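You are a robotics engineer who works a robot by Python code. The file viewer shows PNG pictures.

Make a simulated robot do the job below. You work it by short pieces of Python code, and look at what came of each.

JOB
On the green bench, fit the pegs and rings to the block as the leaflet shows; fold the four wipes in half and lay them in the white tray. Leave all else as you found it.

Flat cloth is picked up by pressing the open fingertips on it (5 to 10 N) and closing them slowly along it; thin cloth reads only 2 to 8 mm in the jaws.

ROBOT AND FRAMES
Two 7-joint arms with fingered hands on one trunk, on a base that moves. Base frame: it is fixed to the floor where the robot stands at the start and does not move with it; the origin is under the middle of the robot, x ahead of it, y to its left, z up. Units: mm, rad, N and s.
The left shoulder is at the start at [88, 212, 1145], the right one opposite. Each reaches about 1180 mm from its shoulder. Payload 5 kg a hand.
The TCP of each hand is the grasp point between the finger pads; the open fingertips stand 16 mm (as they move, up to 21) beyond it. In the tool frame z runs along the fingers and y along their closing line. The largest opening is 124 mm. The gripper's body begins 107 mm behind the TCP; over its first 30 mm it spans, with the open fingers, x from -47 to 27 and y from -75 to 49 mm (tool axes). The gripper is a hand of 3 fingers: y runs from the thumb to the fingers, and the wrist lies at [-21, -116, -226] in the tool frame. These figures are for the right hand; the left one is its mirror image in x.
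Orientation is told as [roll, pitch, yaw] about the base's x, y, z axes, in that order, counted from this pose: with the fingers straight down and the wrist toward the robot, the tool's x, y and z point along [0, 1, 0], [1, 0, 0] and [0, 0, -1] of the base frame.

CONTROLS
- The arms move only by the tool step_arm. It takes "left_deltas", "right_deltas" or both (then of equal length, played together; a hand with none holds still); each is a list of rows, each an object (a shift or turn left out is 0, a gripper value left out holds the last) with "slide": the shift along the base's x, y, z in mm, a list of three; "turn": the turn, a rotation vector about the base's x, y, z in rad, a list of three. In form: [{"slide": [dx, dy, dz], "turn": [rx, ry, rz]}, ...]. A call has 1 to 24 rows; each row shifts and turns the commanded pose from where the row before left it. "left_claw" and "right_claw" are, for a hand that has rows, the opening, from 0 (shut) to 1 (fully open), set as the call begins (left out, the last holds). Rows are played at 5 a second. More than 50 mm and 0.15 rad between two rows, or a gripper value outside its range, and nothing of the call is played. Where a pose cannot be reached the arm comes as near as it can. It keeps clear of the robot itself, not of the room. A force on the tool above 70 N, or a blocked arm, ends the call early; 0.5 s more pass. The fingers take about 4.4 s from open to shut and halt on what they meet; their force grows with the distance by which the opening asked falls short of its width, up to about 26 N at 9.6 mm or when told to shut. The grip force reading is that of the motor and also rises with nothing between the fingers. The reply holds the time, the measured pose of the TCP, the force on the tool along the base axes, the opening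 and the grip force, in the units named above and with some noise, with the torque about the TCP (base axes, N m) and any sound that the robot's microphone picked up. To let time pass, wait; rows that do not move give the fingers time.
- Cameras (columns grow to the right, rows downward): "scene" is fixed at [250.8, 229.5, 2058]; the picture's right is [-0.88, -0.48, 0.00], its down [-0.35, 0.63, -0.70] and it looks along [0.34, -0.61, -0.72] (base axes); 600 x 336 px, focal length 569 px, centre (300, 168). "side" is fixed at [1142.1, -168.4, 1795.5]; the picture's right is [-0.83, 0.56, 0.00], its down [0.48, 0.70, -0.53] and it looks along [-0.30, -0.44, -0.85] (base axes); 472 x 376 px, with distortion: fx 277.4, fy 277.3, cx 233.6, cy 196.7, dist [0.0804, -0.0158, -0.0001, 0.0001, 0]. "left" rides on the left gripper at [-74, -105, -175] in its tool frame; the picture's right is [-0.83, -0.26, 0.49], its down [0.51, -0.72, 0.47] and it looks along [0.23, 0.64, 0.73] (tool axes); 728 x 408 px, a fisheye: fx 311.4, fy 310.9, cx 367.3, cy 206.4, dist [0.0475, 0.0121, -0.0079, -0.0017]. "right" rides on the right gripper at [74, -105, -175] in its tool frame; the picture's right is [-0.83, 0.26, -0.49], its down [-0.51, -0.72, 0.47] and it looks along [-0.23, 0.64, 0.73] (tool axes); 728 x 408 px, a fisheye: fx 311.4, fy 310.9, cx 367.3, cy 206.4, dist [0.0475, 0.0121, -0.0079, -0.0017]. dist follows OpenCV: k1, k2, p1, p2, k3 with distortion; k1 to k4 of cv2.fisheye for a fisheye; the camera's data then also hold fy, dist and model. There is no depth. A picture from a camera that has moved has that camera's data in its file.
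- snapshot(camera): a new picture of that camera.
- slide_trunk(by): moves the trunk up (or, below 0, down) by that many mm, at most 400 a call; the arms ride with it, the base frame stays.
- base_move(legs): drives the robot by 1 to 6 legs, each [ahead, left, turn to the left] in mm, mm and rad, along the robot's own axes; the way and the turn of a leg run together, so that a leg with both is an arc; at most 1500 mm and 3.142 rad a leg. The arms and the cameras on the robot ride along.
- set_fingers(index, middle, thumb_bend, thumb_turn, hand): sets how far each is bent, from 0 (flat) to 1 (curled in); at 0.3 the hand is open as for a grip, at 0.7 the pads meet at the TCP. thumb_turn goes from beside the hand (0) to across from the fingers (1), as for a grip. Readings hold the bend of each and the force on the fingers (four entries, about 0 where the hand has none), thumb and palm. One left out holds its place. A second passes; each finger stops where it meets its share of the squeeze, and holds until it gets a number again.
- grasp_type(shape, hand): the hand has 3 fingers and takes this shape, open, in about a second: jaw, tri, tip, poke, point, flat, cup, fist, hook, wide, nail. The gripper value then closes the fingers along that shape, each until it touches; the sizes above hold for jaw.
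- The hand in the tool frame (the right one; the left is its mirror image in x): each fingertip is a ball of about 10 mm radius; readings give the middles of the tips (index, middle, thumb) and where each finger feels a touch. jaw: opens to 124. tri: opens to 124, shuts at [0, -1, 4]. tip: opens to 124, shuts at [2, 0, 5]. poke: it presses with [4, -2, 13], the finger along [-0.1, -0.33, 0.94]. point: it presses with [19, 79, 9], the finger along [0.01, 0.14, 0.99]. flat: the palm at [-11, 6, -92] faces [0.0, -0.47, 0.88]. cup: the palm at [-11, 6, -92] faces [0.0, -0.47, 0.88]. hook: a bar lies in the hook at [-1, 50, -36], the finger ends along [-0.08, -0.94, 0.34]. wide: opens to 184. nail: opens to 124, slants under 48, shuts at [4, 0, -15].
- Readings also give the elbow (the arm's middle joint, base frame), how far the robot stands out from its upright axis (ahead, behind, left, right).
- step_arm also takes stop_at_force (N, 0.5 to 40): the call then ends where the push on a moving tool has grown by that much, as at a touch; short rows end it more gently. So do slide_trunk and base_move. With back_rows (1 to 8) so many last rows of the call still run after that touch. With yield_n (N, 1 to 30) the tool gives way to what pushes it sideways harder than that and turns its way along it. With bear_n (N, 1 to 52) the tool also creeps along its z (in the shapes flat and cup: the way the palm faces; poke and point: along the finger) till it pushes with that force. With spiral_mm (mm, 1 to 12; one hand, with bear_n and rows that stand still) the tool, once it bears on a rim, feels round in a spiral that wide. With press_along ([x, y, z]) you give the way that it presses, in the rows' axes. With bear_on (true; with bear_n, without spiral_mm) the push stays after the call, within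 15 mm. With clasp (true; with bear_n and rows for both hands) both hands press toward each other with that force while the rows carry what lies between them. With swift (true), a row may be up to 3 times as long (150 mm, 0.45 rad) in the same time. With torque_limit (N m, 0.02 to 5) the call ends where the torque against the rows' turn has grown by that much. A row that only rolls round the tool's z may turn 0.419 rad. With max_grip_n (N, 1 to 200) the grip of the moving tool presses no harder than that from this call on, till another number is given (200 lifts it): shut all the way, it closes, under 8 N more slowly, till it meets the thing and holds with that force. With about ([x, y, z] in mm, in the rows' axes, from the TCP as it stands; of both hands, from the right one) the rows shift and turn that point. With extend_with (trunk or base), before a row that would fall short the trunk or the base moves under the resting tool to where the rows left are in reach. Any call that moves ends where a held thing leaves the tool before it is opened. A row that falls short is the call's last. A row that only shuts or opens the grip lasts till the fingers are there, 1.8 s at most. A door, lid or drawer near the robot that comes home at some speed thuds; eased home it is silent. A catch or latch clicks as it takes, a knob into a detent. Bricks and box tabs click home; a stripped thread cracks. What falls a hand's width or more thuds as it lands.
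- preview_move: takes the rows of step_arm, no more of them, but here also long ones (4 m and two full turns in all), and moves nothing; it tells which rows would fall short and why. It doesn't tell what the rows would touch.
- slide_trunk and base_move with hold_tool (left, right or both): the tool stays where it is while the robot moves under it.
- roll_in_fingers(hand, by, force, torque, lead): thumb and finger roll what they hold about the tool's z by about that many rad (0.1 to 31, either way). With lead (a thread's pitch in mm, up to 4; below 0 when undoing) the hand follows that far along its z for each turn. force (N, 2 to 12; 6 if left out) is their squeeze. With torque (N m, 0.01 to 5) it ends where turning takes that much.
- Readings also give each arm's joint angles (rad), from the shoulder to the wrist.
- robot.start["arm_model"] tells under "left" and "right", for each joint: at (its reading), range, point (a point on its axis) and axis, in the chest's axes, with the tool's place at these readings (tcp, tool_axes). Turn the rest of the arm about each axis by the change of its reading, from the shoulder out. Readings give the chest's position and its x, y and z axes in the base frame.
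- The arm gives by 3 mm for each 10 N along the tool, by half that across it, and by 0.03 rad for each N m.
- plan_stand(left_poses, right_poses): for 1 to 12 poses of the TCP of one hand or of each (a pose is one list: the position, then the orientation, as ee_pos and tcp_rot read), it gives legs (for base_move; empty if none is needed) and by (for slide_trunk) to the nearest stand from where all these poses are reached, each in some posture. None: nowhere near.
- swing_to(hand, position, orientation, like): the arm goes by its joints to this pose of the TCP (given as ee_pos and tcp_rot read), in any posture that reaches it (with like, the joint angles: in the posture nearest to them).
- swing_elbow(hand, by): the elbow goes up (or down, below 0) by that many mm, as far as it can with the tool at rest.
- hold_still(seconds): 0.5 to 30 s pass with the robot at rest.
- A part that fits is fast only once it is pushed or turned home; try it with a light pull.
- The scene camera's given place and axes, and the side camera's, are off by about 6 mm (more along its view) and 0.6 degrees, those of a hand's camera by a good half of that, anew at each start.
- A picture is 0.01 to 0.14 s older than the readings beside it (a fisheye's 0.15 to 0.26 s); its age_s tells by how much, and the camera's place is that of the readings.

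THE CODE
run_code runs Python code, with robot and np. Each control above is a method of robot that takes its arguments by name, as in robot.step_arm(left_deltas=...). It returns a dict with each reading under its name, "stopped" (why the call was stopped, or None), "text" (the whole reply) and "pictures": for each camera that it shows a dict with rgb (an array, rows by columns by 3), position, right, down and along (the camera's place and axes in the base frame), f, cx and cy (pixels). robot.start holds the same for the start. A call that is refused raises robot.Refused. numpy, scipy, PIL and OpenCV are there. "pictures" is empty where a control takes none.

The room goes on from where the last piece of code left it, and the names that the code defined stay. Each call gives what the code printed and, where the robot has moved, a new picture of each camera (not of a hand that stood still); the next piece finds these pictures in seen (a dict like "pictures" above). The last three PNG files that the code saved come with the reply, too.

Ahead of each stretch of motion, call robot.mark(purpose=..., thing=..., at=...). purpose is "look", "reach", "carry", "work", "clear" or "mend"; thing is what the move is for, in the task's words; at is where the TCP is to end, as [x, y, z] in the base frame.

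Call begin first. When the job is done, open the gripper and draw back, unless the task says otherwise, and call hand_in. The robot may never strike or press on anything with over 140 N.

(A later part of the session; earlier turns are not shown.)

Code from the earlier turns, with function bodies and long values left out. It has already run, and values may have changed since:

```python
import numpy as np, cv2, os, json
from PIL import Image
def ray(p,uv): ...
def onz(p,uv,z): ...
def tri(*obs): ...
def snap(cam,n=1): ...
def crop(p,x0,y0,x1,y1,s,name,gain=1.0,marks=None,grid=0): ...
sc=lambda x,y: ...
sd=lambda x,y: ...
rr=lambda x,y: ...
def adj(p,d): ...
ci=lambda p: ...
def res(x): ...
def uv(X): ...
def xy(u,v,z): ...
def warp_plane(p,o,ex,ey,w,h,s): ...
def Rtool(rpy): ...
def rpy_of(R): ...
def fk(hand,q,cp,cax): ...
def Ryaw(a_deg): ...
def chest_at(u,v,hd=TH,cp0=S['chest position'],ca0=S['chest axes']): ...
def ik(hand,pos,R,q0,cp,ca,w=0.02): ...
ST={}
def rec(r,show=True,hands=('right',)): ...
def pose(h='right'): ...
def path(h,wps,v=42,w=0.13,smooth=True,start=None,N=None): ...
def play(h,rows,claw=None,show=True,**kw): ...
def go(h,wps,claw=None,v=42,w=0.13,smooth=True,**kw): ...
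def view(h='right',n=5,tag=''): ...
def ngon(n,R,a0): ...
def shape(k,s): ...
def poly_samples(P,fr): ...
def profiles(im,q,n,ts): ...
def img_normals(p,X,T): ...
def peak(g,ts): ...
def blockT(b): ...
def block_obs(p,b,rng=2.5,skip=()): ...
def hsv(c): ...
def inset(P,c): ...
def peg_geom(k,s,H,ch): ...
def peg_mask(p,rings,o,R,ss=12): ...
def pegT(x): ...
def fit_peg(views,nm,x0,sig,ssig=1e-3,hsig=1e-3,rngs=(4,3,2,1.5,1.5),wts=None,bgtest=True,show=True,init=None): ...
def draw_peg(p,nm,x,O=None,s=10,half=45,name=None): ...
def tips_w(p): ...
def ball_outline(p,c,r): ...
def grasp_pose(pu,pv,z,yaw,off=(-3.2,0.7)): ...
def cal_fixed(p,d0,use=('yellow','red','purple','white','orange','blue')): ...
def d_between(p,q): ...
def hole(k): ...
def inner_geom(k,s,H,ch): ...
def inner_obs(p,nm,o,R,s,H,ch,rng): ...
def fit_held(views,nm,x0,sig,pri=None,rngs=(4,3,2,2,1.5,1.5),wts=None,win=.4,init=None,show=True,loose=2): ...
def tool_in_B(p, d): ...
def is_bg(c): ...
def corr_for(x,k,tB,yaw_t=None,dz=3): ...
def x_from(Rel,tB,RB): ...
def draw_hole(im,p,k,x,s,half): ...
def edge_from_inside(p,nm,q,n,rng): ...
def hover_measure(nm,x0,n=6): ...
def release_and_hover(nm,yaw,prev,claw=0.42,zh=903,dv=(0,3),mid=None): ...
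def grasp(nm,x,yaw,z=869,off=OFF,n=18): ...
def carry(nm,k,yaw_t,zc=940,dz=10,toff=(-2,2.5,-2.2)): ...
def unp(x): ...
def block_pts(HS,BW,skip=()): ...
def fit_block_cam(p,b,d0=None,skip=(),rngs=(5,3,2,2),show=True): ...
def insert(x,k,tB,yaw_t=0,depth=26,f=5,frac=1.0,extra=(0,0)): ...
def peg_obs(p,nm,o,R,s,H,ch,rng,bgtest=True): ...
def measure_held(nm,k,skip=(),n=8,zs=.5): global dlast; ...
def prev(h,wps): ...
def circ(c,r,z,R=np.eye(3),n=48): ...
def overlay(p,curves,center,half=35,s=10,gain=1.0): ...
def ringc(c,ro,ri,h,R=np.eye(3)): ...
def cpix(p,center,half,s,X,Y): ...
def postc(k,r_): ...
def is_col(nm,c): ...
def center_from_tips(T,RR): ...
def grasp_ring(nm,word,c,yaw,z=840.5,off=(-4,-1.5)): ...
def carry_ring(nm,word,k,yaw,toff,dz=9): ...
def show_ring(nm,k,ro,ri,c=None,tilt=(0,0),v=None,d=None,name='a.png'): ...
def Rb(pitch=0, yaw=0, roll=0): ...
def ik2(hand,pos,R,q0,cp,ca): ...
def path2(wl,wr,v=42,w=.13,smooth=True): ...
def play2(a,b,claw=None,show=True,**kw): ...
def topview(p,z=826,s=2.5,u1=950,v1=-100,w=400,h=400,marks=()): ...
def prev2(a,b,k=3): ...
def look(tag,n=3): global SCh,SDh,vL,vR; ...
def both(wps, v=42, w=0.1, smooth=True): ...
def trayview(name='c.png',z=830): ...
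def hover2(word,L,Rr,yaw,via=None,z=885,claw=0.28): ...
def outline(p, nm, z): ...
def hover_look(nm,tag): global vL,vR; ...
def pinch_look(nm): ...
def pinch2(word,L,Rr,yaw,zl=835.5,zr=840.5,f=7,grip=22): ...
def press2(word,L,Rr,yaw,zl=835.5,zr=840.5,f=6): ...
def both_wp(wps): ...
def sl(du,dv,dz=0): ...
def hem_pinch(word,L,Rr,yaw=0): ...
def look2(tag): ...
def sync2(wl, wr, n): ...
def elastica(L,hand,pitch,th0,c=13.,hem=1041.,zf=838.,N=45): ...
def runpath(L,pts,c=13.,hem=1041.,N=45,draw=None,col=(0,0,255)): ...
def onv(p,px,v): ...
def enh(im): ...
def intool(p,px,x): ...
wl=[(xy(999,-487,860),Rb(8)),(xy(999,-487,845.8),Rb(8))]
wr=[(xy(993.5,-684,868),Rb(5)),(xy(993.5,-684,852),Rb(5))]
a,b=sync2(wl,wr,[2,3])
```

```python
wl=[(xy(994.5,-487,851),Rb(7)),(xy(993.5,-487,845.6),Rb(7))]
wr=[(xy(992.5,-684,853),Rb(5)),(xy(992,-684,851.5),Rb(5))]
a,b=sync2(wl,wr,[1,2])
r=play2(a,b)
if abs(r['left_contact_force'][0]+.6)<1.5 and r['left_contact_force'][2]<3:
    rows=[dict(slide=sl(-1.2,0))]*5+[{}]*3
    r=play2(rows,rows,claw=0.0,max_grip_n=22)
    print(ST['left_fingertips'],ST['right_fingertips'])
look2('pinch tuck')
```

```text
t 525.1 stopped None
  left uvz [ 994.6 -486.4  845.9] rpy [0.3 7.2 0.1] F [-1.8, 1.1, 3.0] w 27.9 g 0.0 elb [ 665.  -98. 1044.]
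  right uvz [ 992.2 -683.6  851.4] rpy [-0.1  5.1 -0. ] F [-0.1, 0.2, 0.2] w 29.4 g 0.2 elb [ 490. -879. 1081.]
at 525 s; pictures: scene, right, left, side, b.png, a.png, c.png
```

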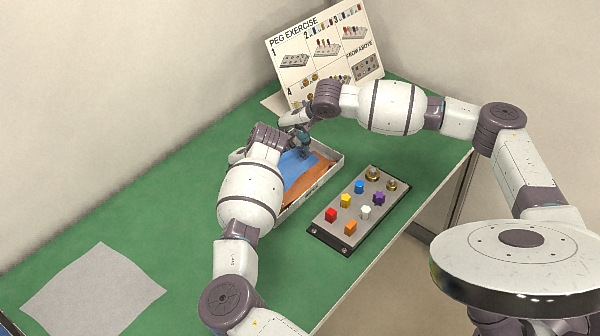

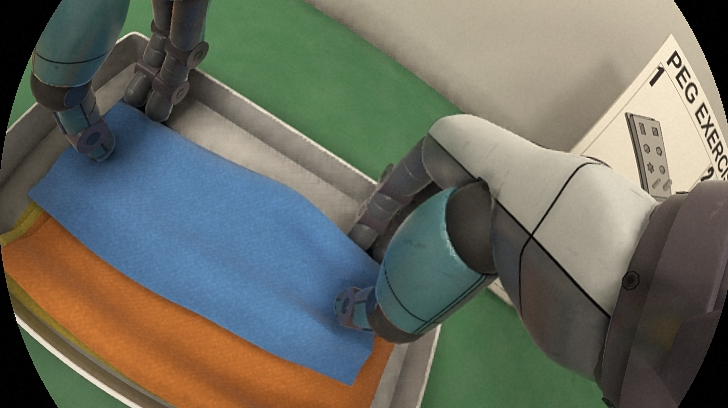

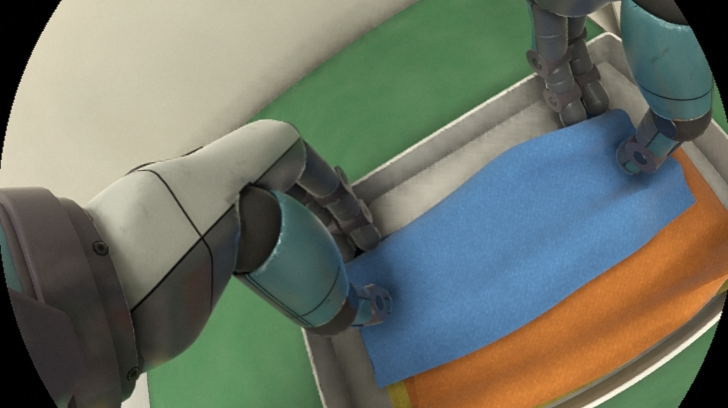

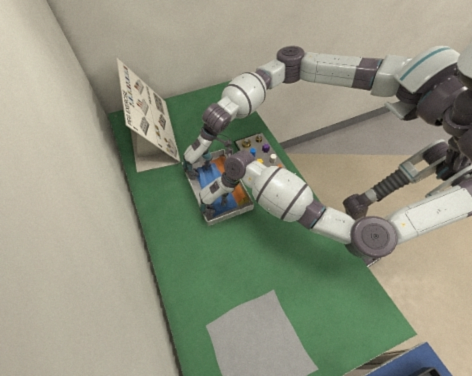

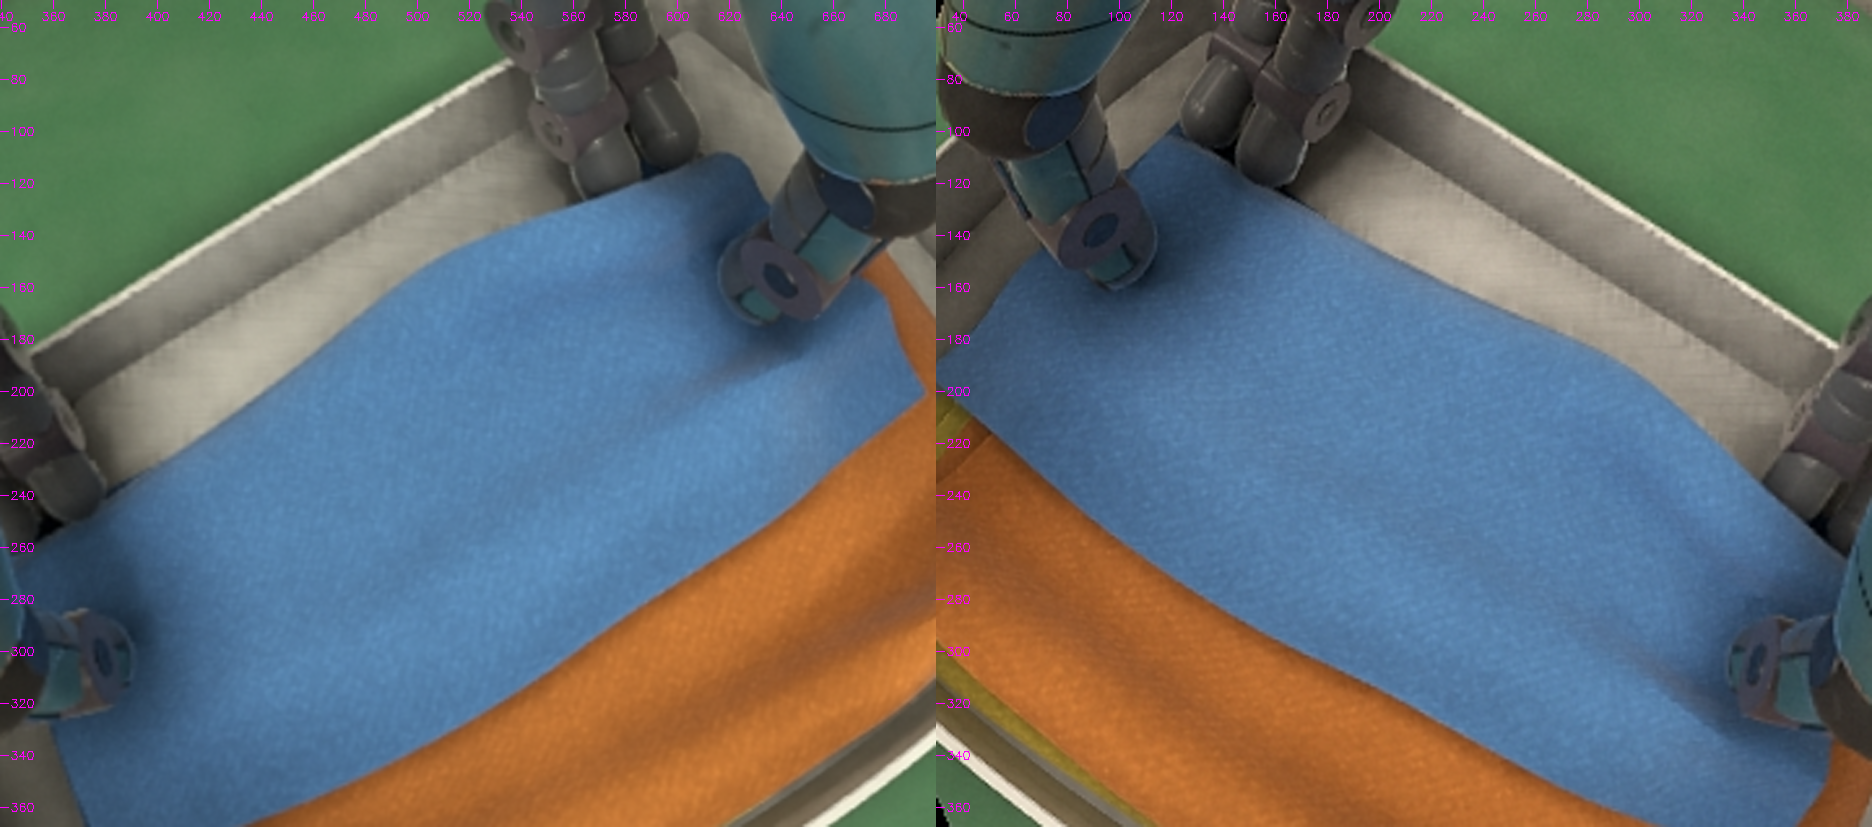

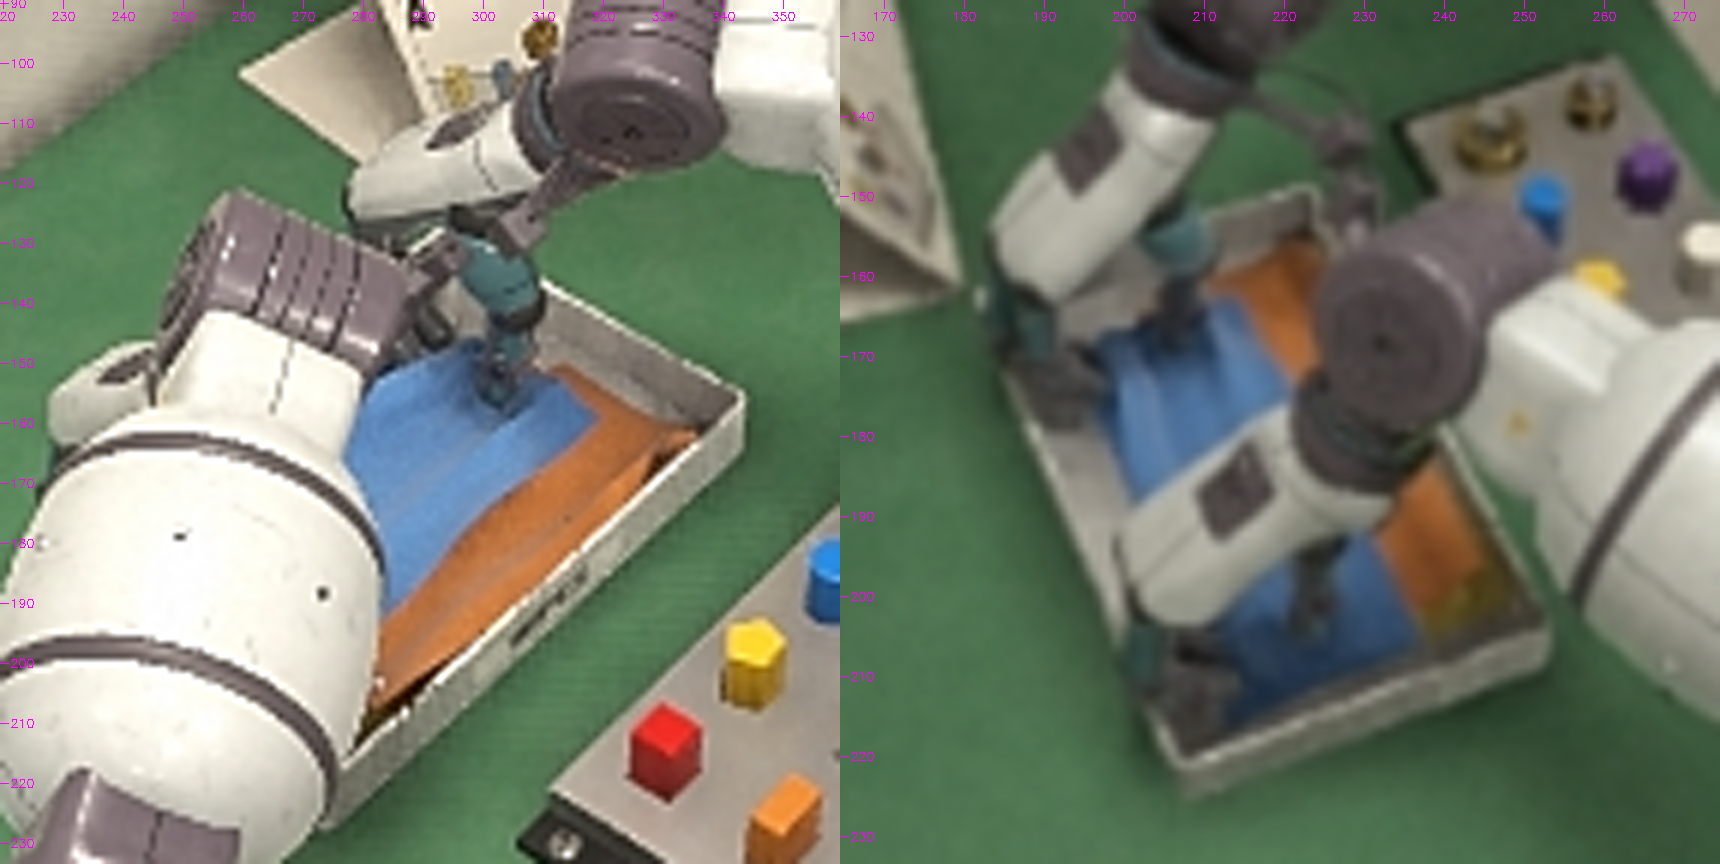

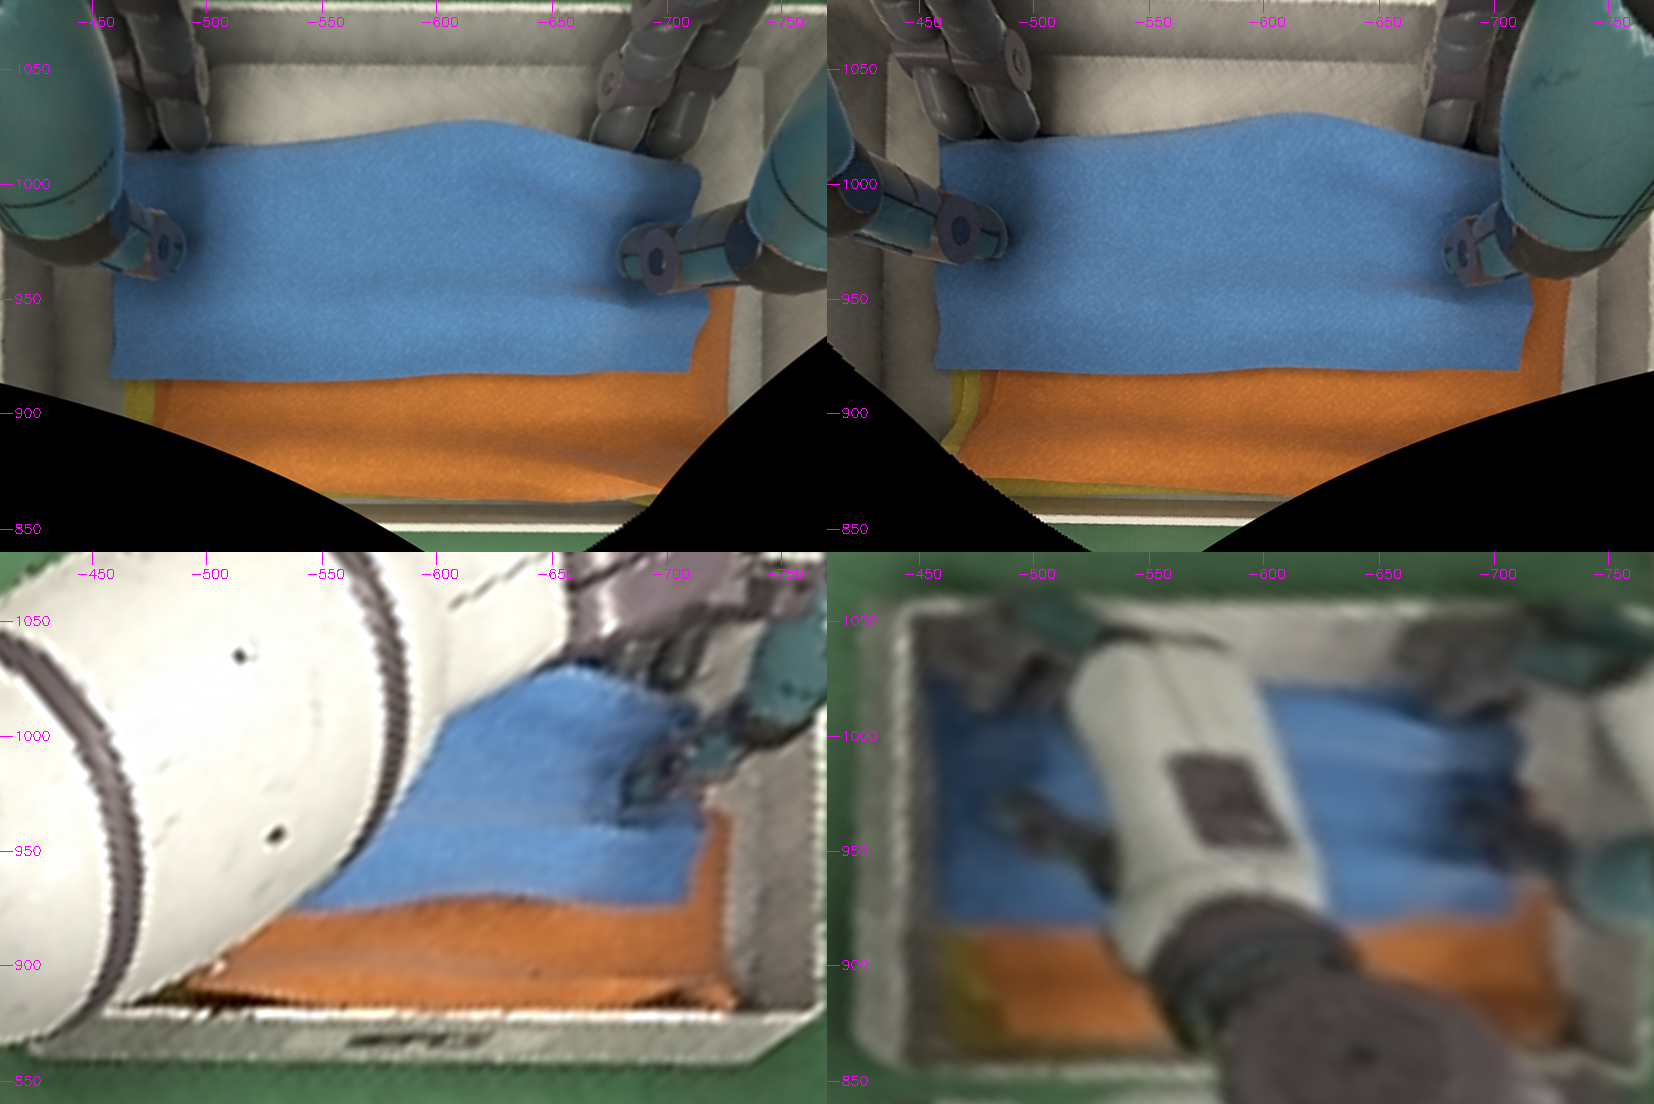

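```python
rows=[dict(slide=sl(-1.3,0))]*5+[{}]*3
r=play2(rows,rows,claw=0.0,max_grip_n=22)
print(ST['left_fingertips'],ST['right_fingertips'])
look2('pinch tuck')
```

```text
t 527.4 stopped None
  left uvz [ 987.8 -486.3  845.1] rpy [ 0.2  7.5 -0. ] F [-0.5, 0.1, 1.3] w 0.0 g 22.2 elb [ 664.  -95. 1041.]
  right uvz [ 985.6 -683.3  851.7] rpy [-0.1  5.1 -0. ] F [-0.1, 0.7, 1.7] w 0.0 g 22.8 elb [ 484. -882. 1081.]
[[-4.9, 2.3, 3.6], [15.9, 4.3, 3.4], [6.8, -2.9, 3.1]] [[10.1, 4.0, 5.0], [-16.9, 0.1, 4.1], [-1.4, -10.2, 4.2]]
at 528 s; pictures: scene, right, left, side, b.png, a.png, c.png
```

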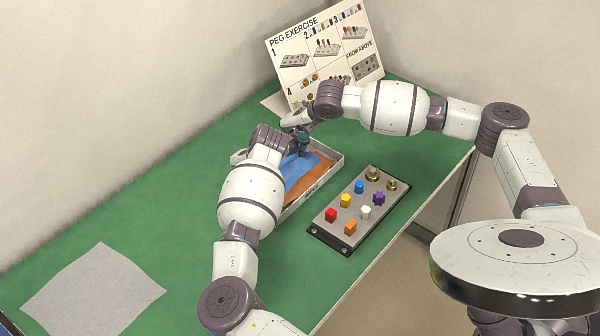

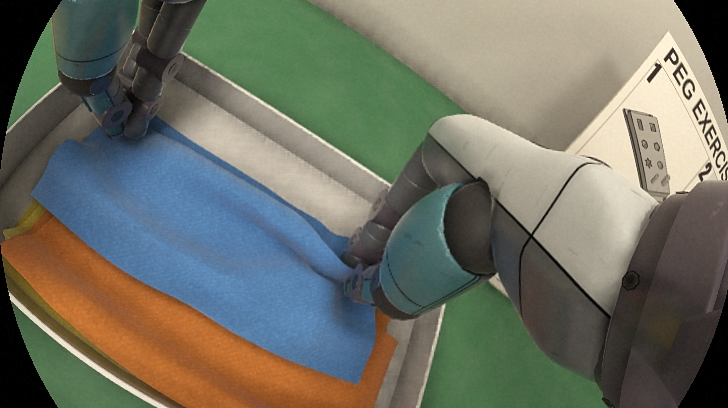

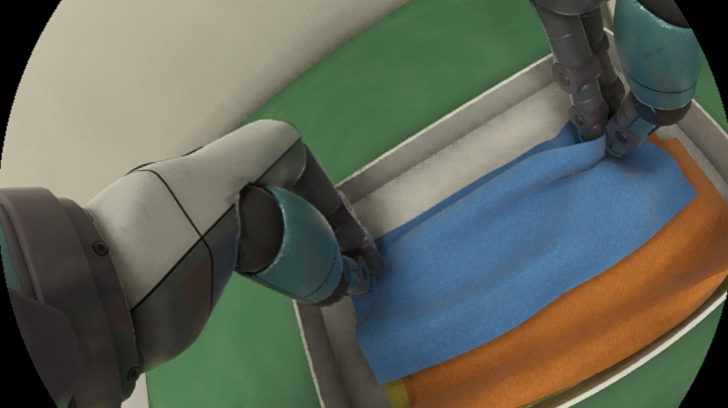

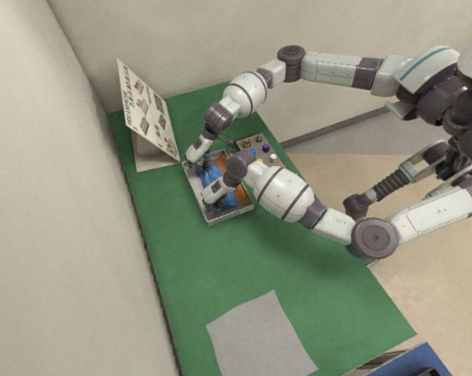

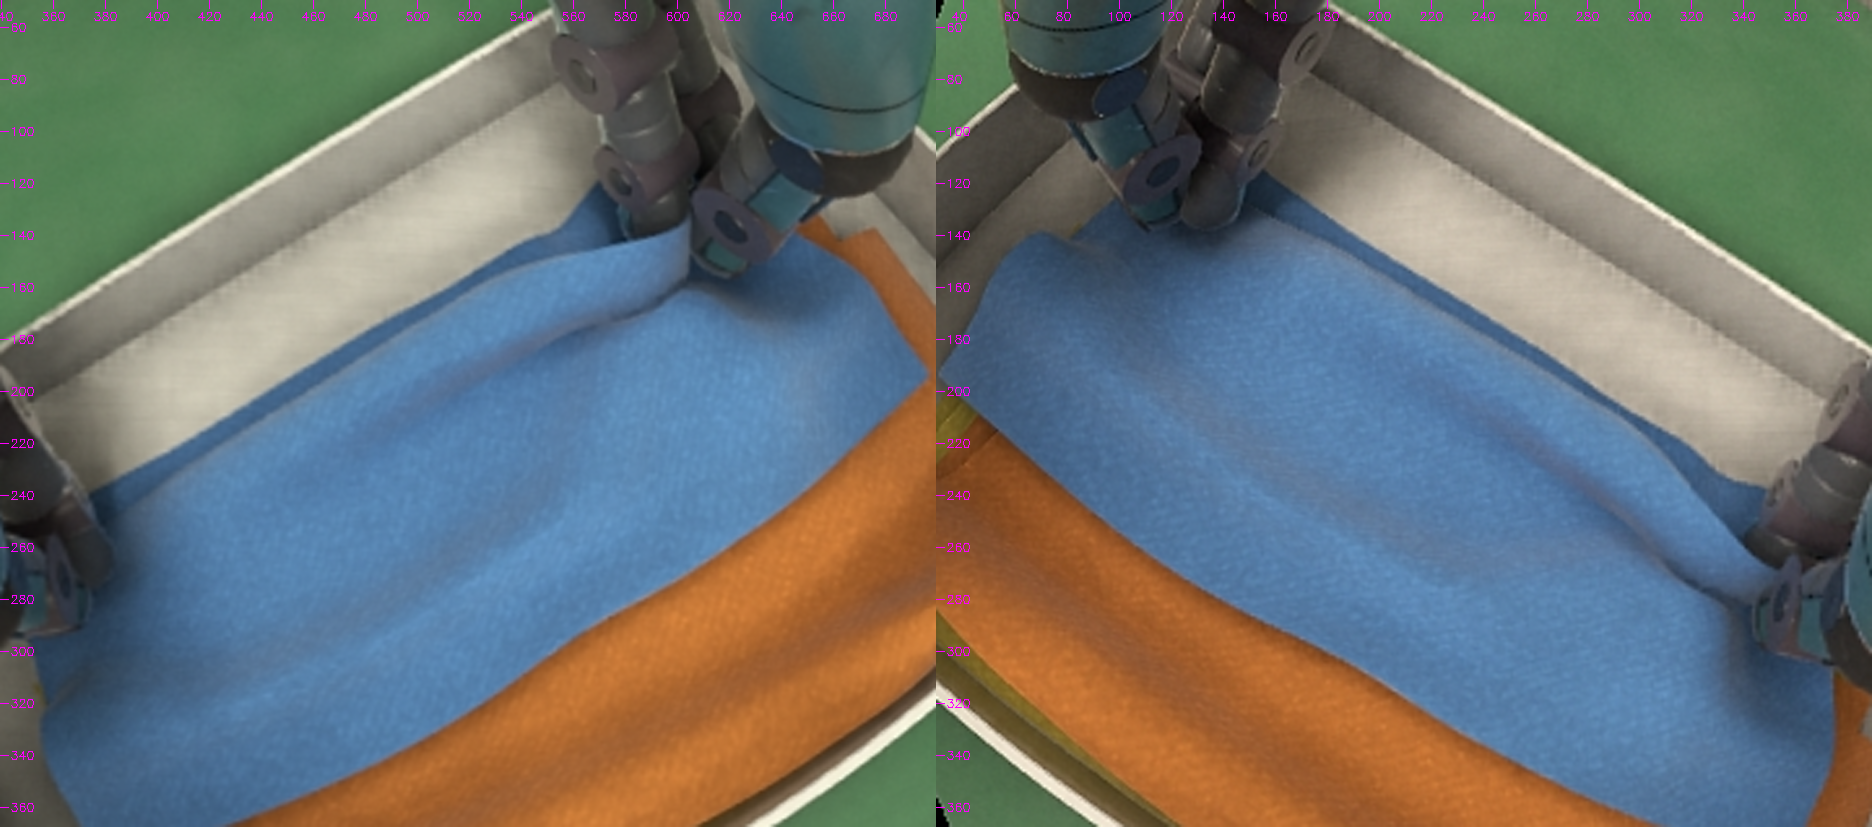

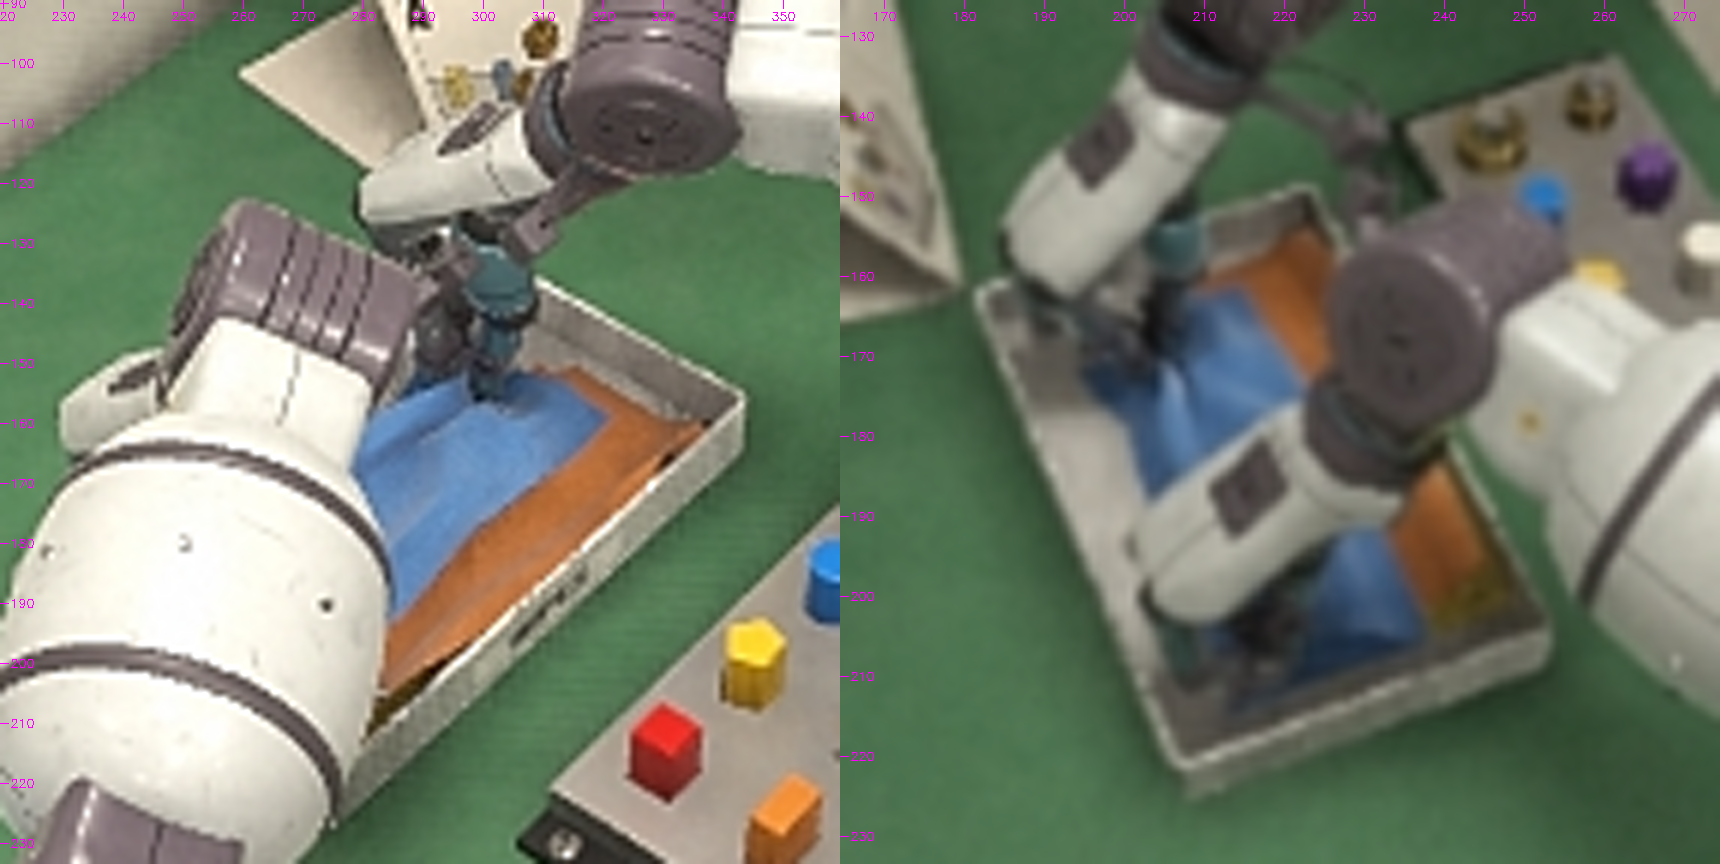

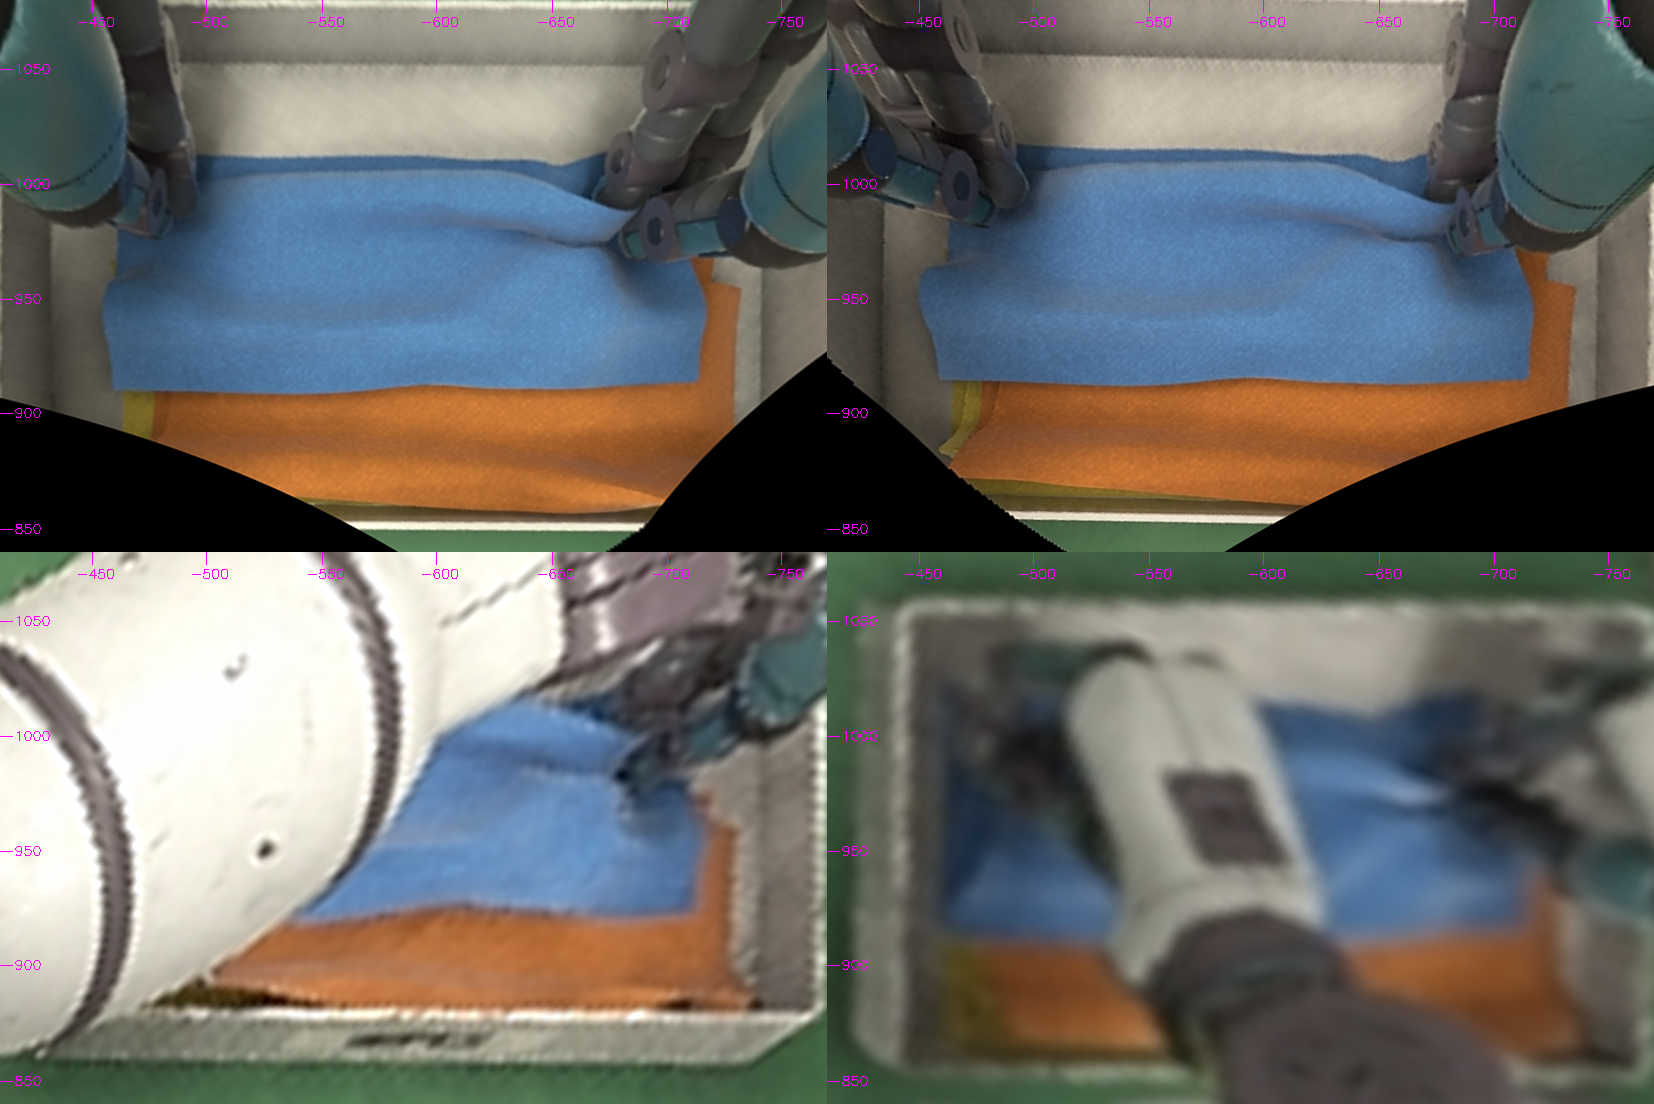

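```python
robot.mark(purpose='mend',thing='blue wipe',at=list(xy(985,-683,893)))
wl=[(xy(987,-487,858),Rb(7)),(xy(988,-490,876),Rb(5))]
wr=[(xy(985,-683,862),Rb(4)),(xy(984,-683,893),Rb(-5))]
a,b=sync2(wl,wr,[2,4])
r=rec(robot.step_arm(left_deltas=a[:3],right_deltas=b[:3],right_claw=0.0),hands=('left','right'),show=False); print(r['stopped'])
if not r['stopped']:
    r=rec(robot.step_arm(left_deltas=a[3:],right_deltas=b[3:],left_claw=0.24),hands=('left','right'))
look2('lift tuck')
```

```text
None
t 530.5 stopped None
  left uvz [ 988.5 -490.7  875.3] rpy [-0.3  4.9 -0. ] F [-0.6, -0.1, 1.2] w 28.8 g 0.1 elb [ 667.  -91. 1051.]
  right uvz [ 984.3 -683.5  892.6] rpy [ 0.1 -4.9 -0.1] F [0.1, 0.4, -0.1] w 0.0 g 21.9 elb [ 455. -904. 1086.]
at 531 s; pictures: scene, right, left, side, b.png, a.png, c.png
```

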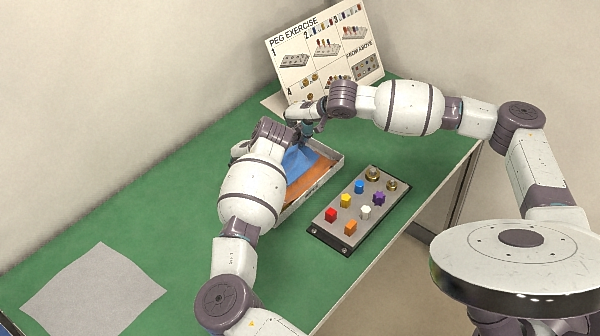

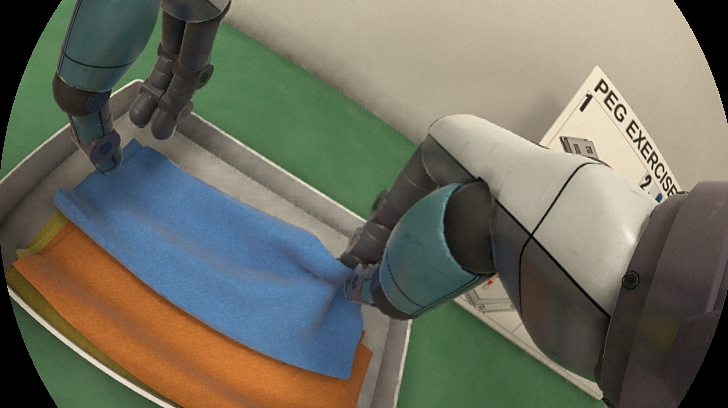

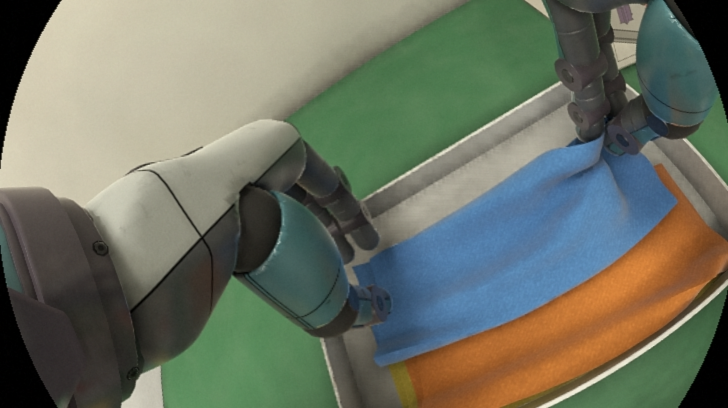

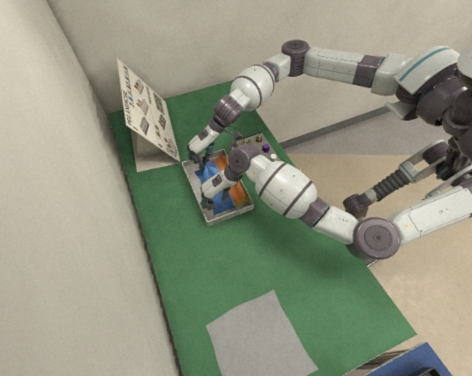

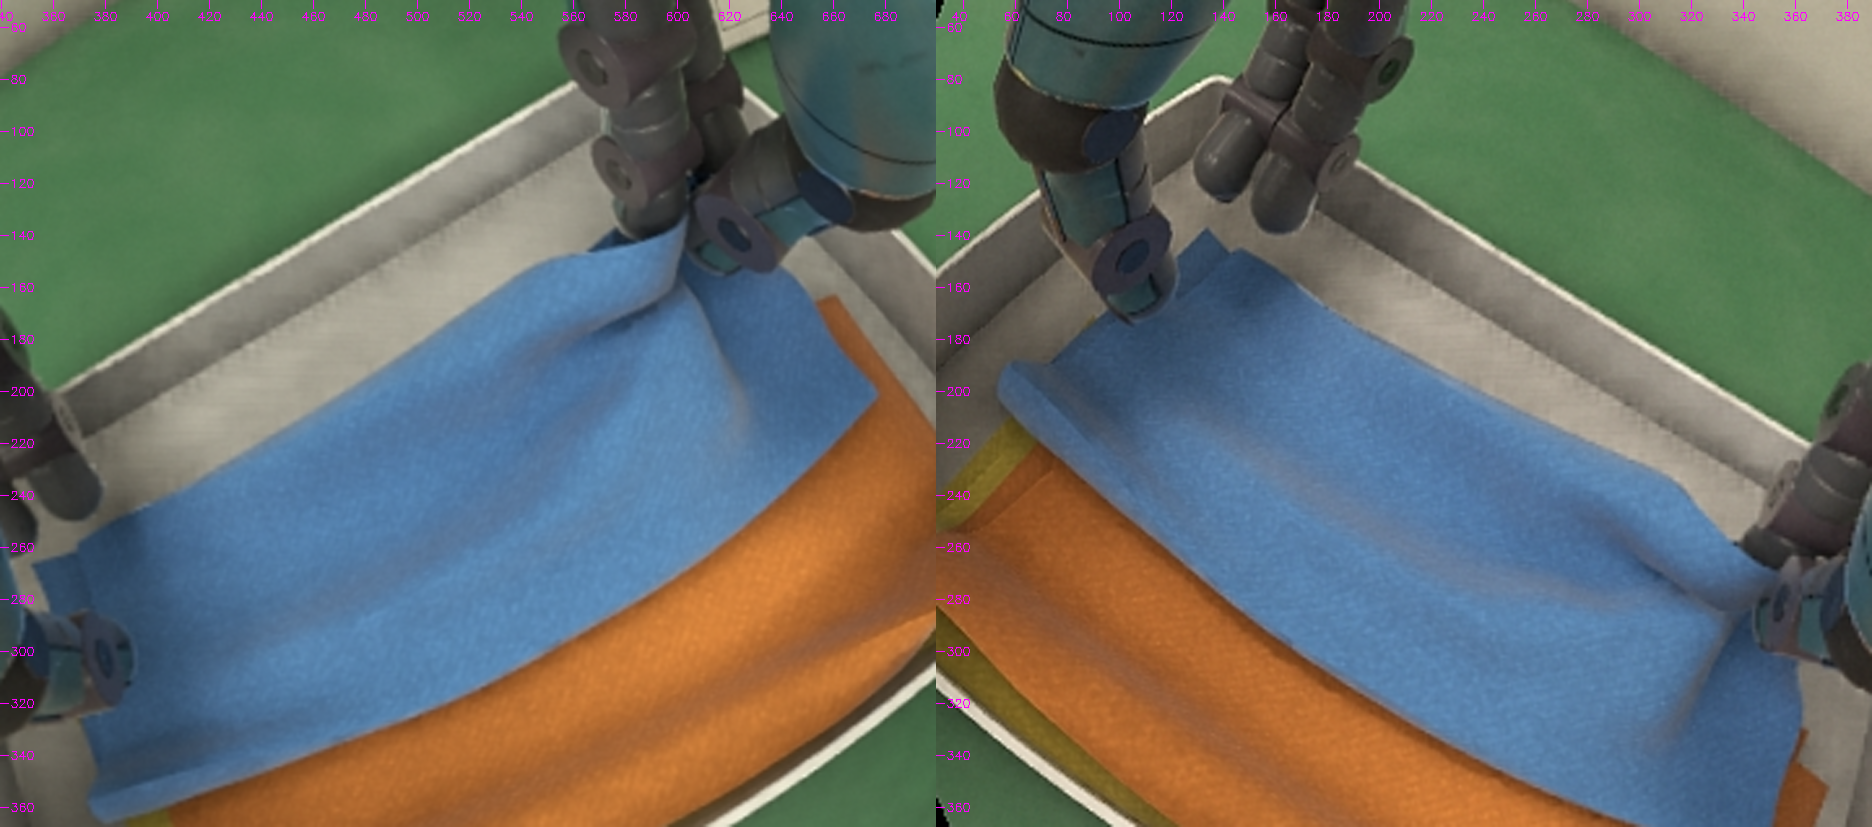

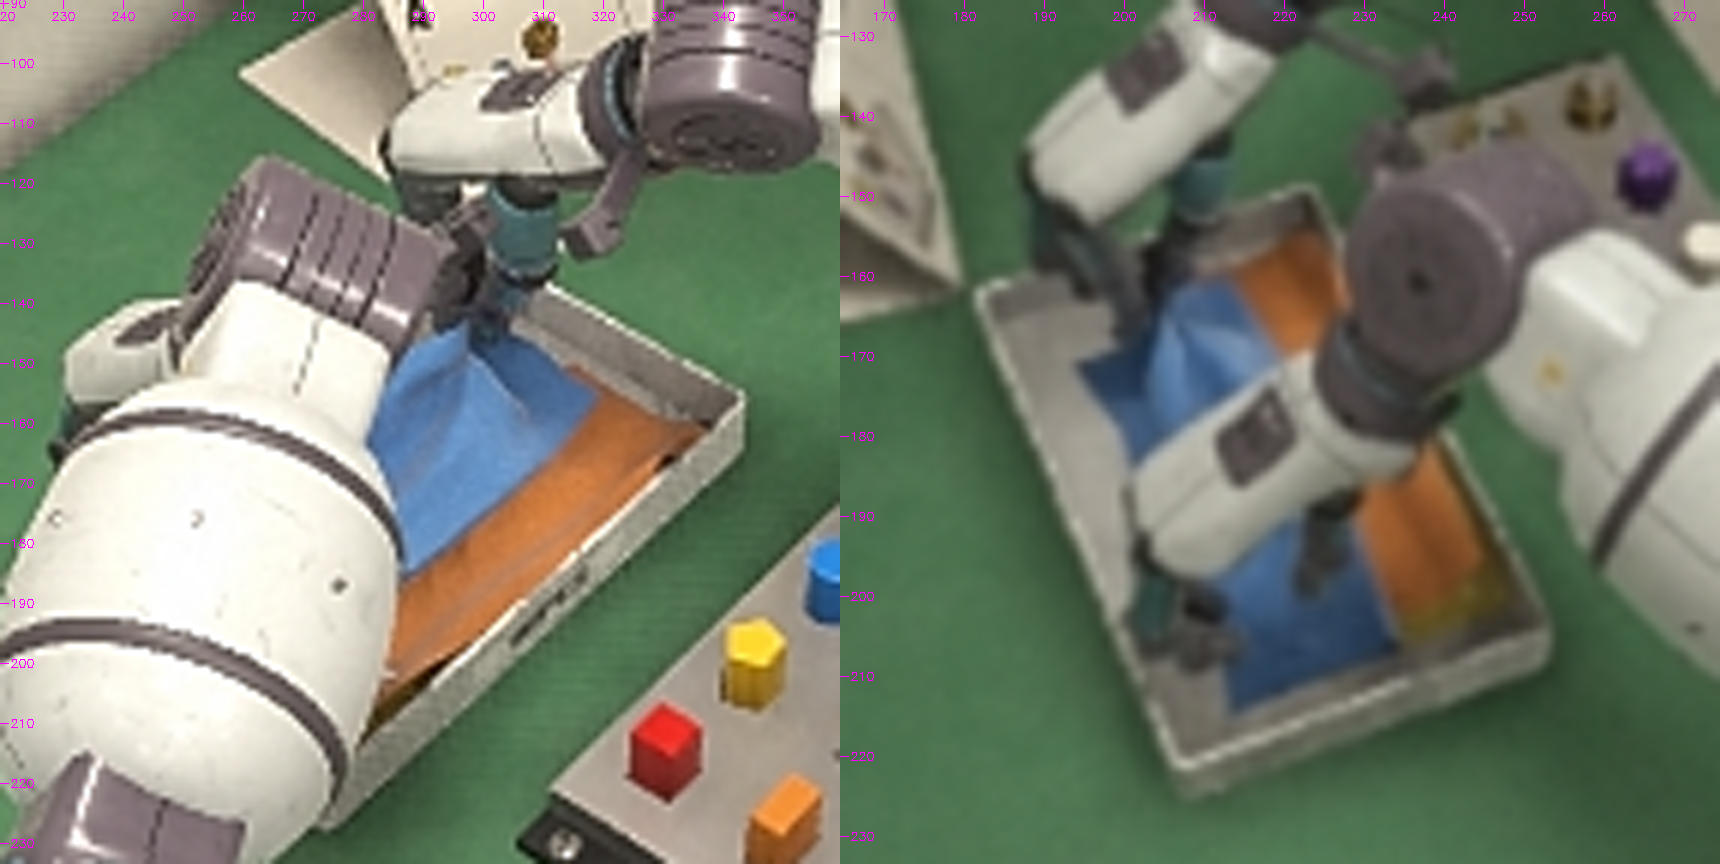

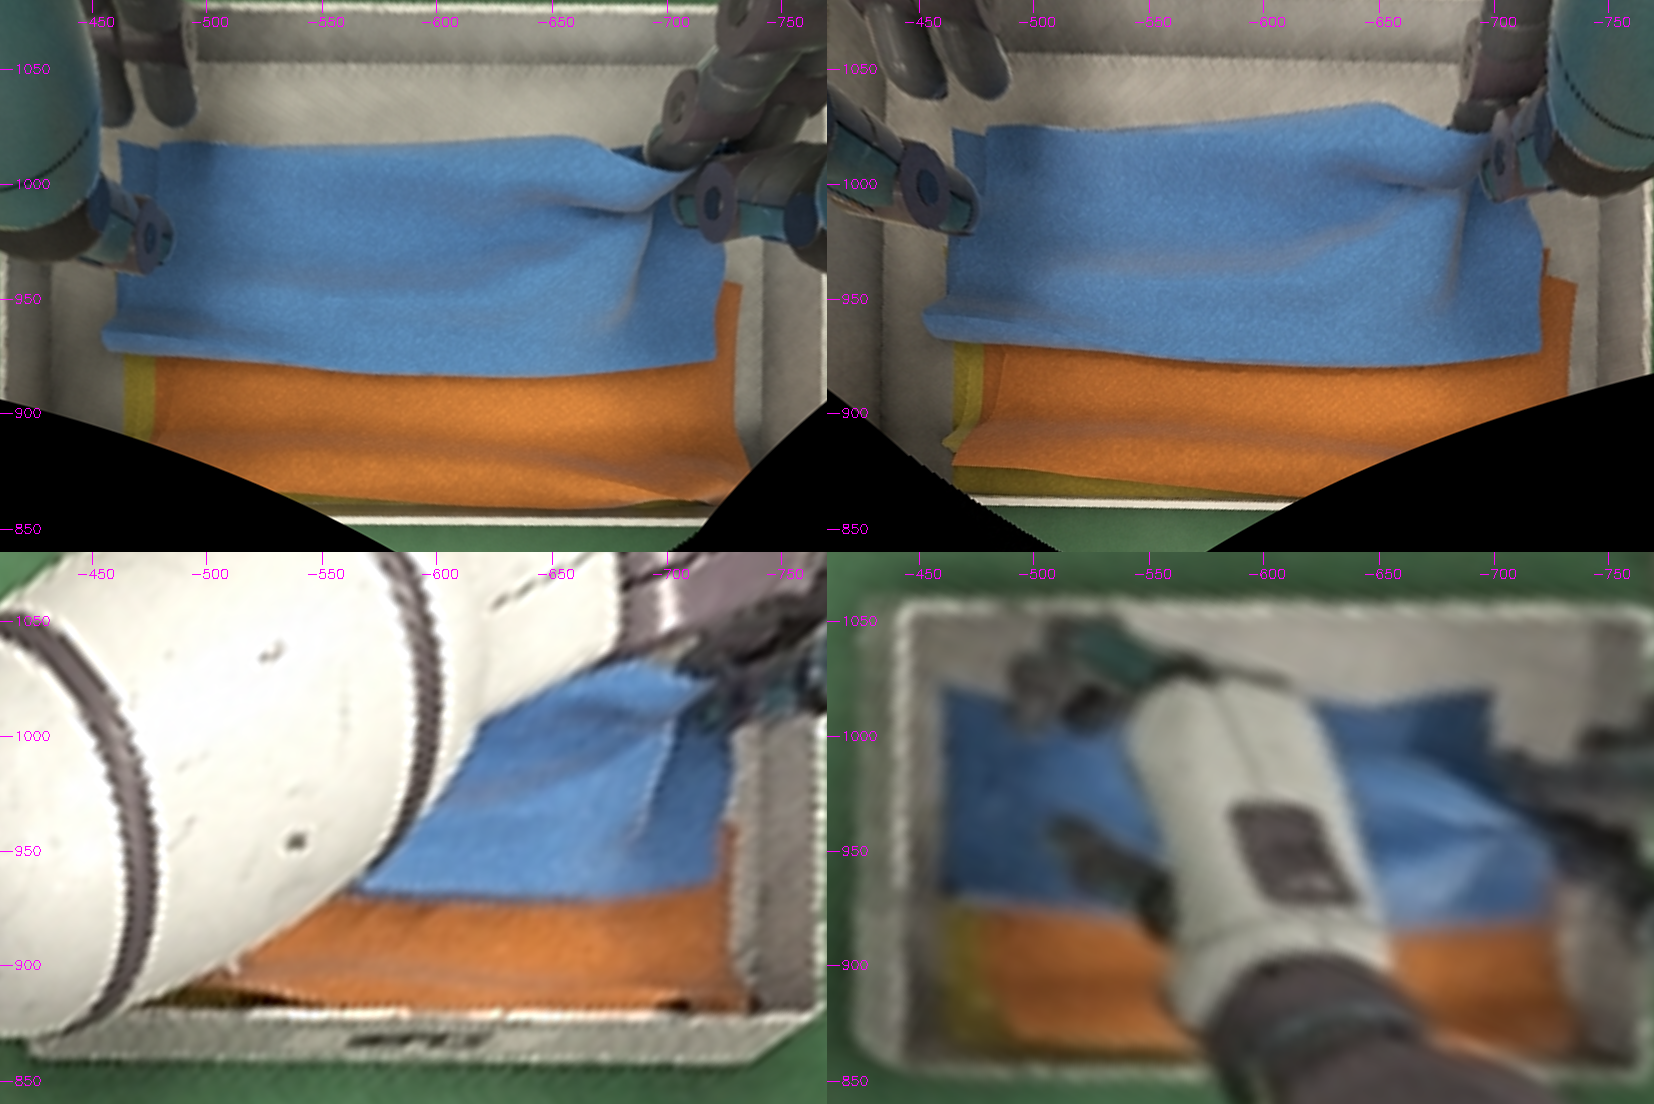

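```python
vR=view('right',8,'b15'); vL=view('left',8,'b15'); SCh=snap('scene',8); SDh=snap('side',8)
Image.fromarray(np.vstack([np.hstack([enh(crop(vL,345,225,445,305,8,None)),enh(crop(vR,100,120,200,200,8,None))]),np.hstack([enh(crop(vL,540,110,640,190,8,None)),enh(crop(vR,290,220,390,300,8,None))])])).save('a.png')
Image.fromarray(crop(SDh,180,145,255,225,14,None,gain=1.7,grid=10)).save('b.png')
```

```text
at 531 s; pictures: a.png, b.png
```

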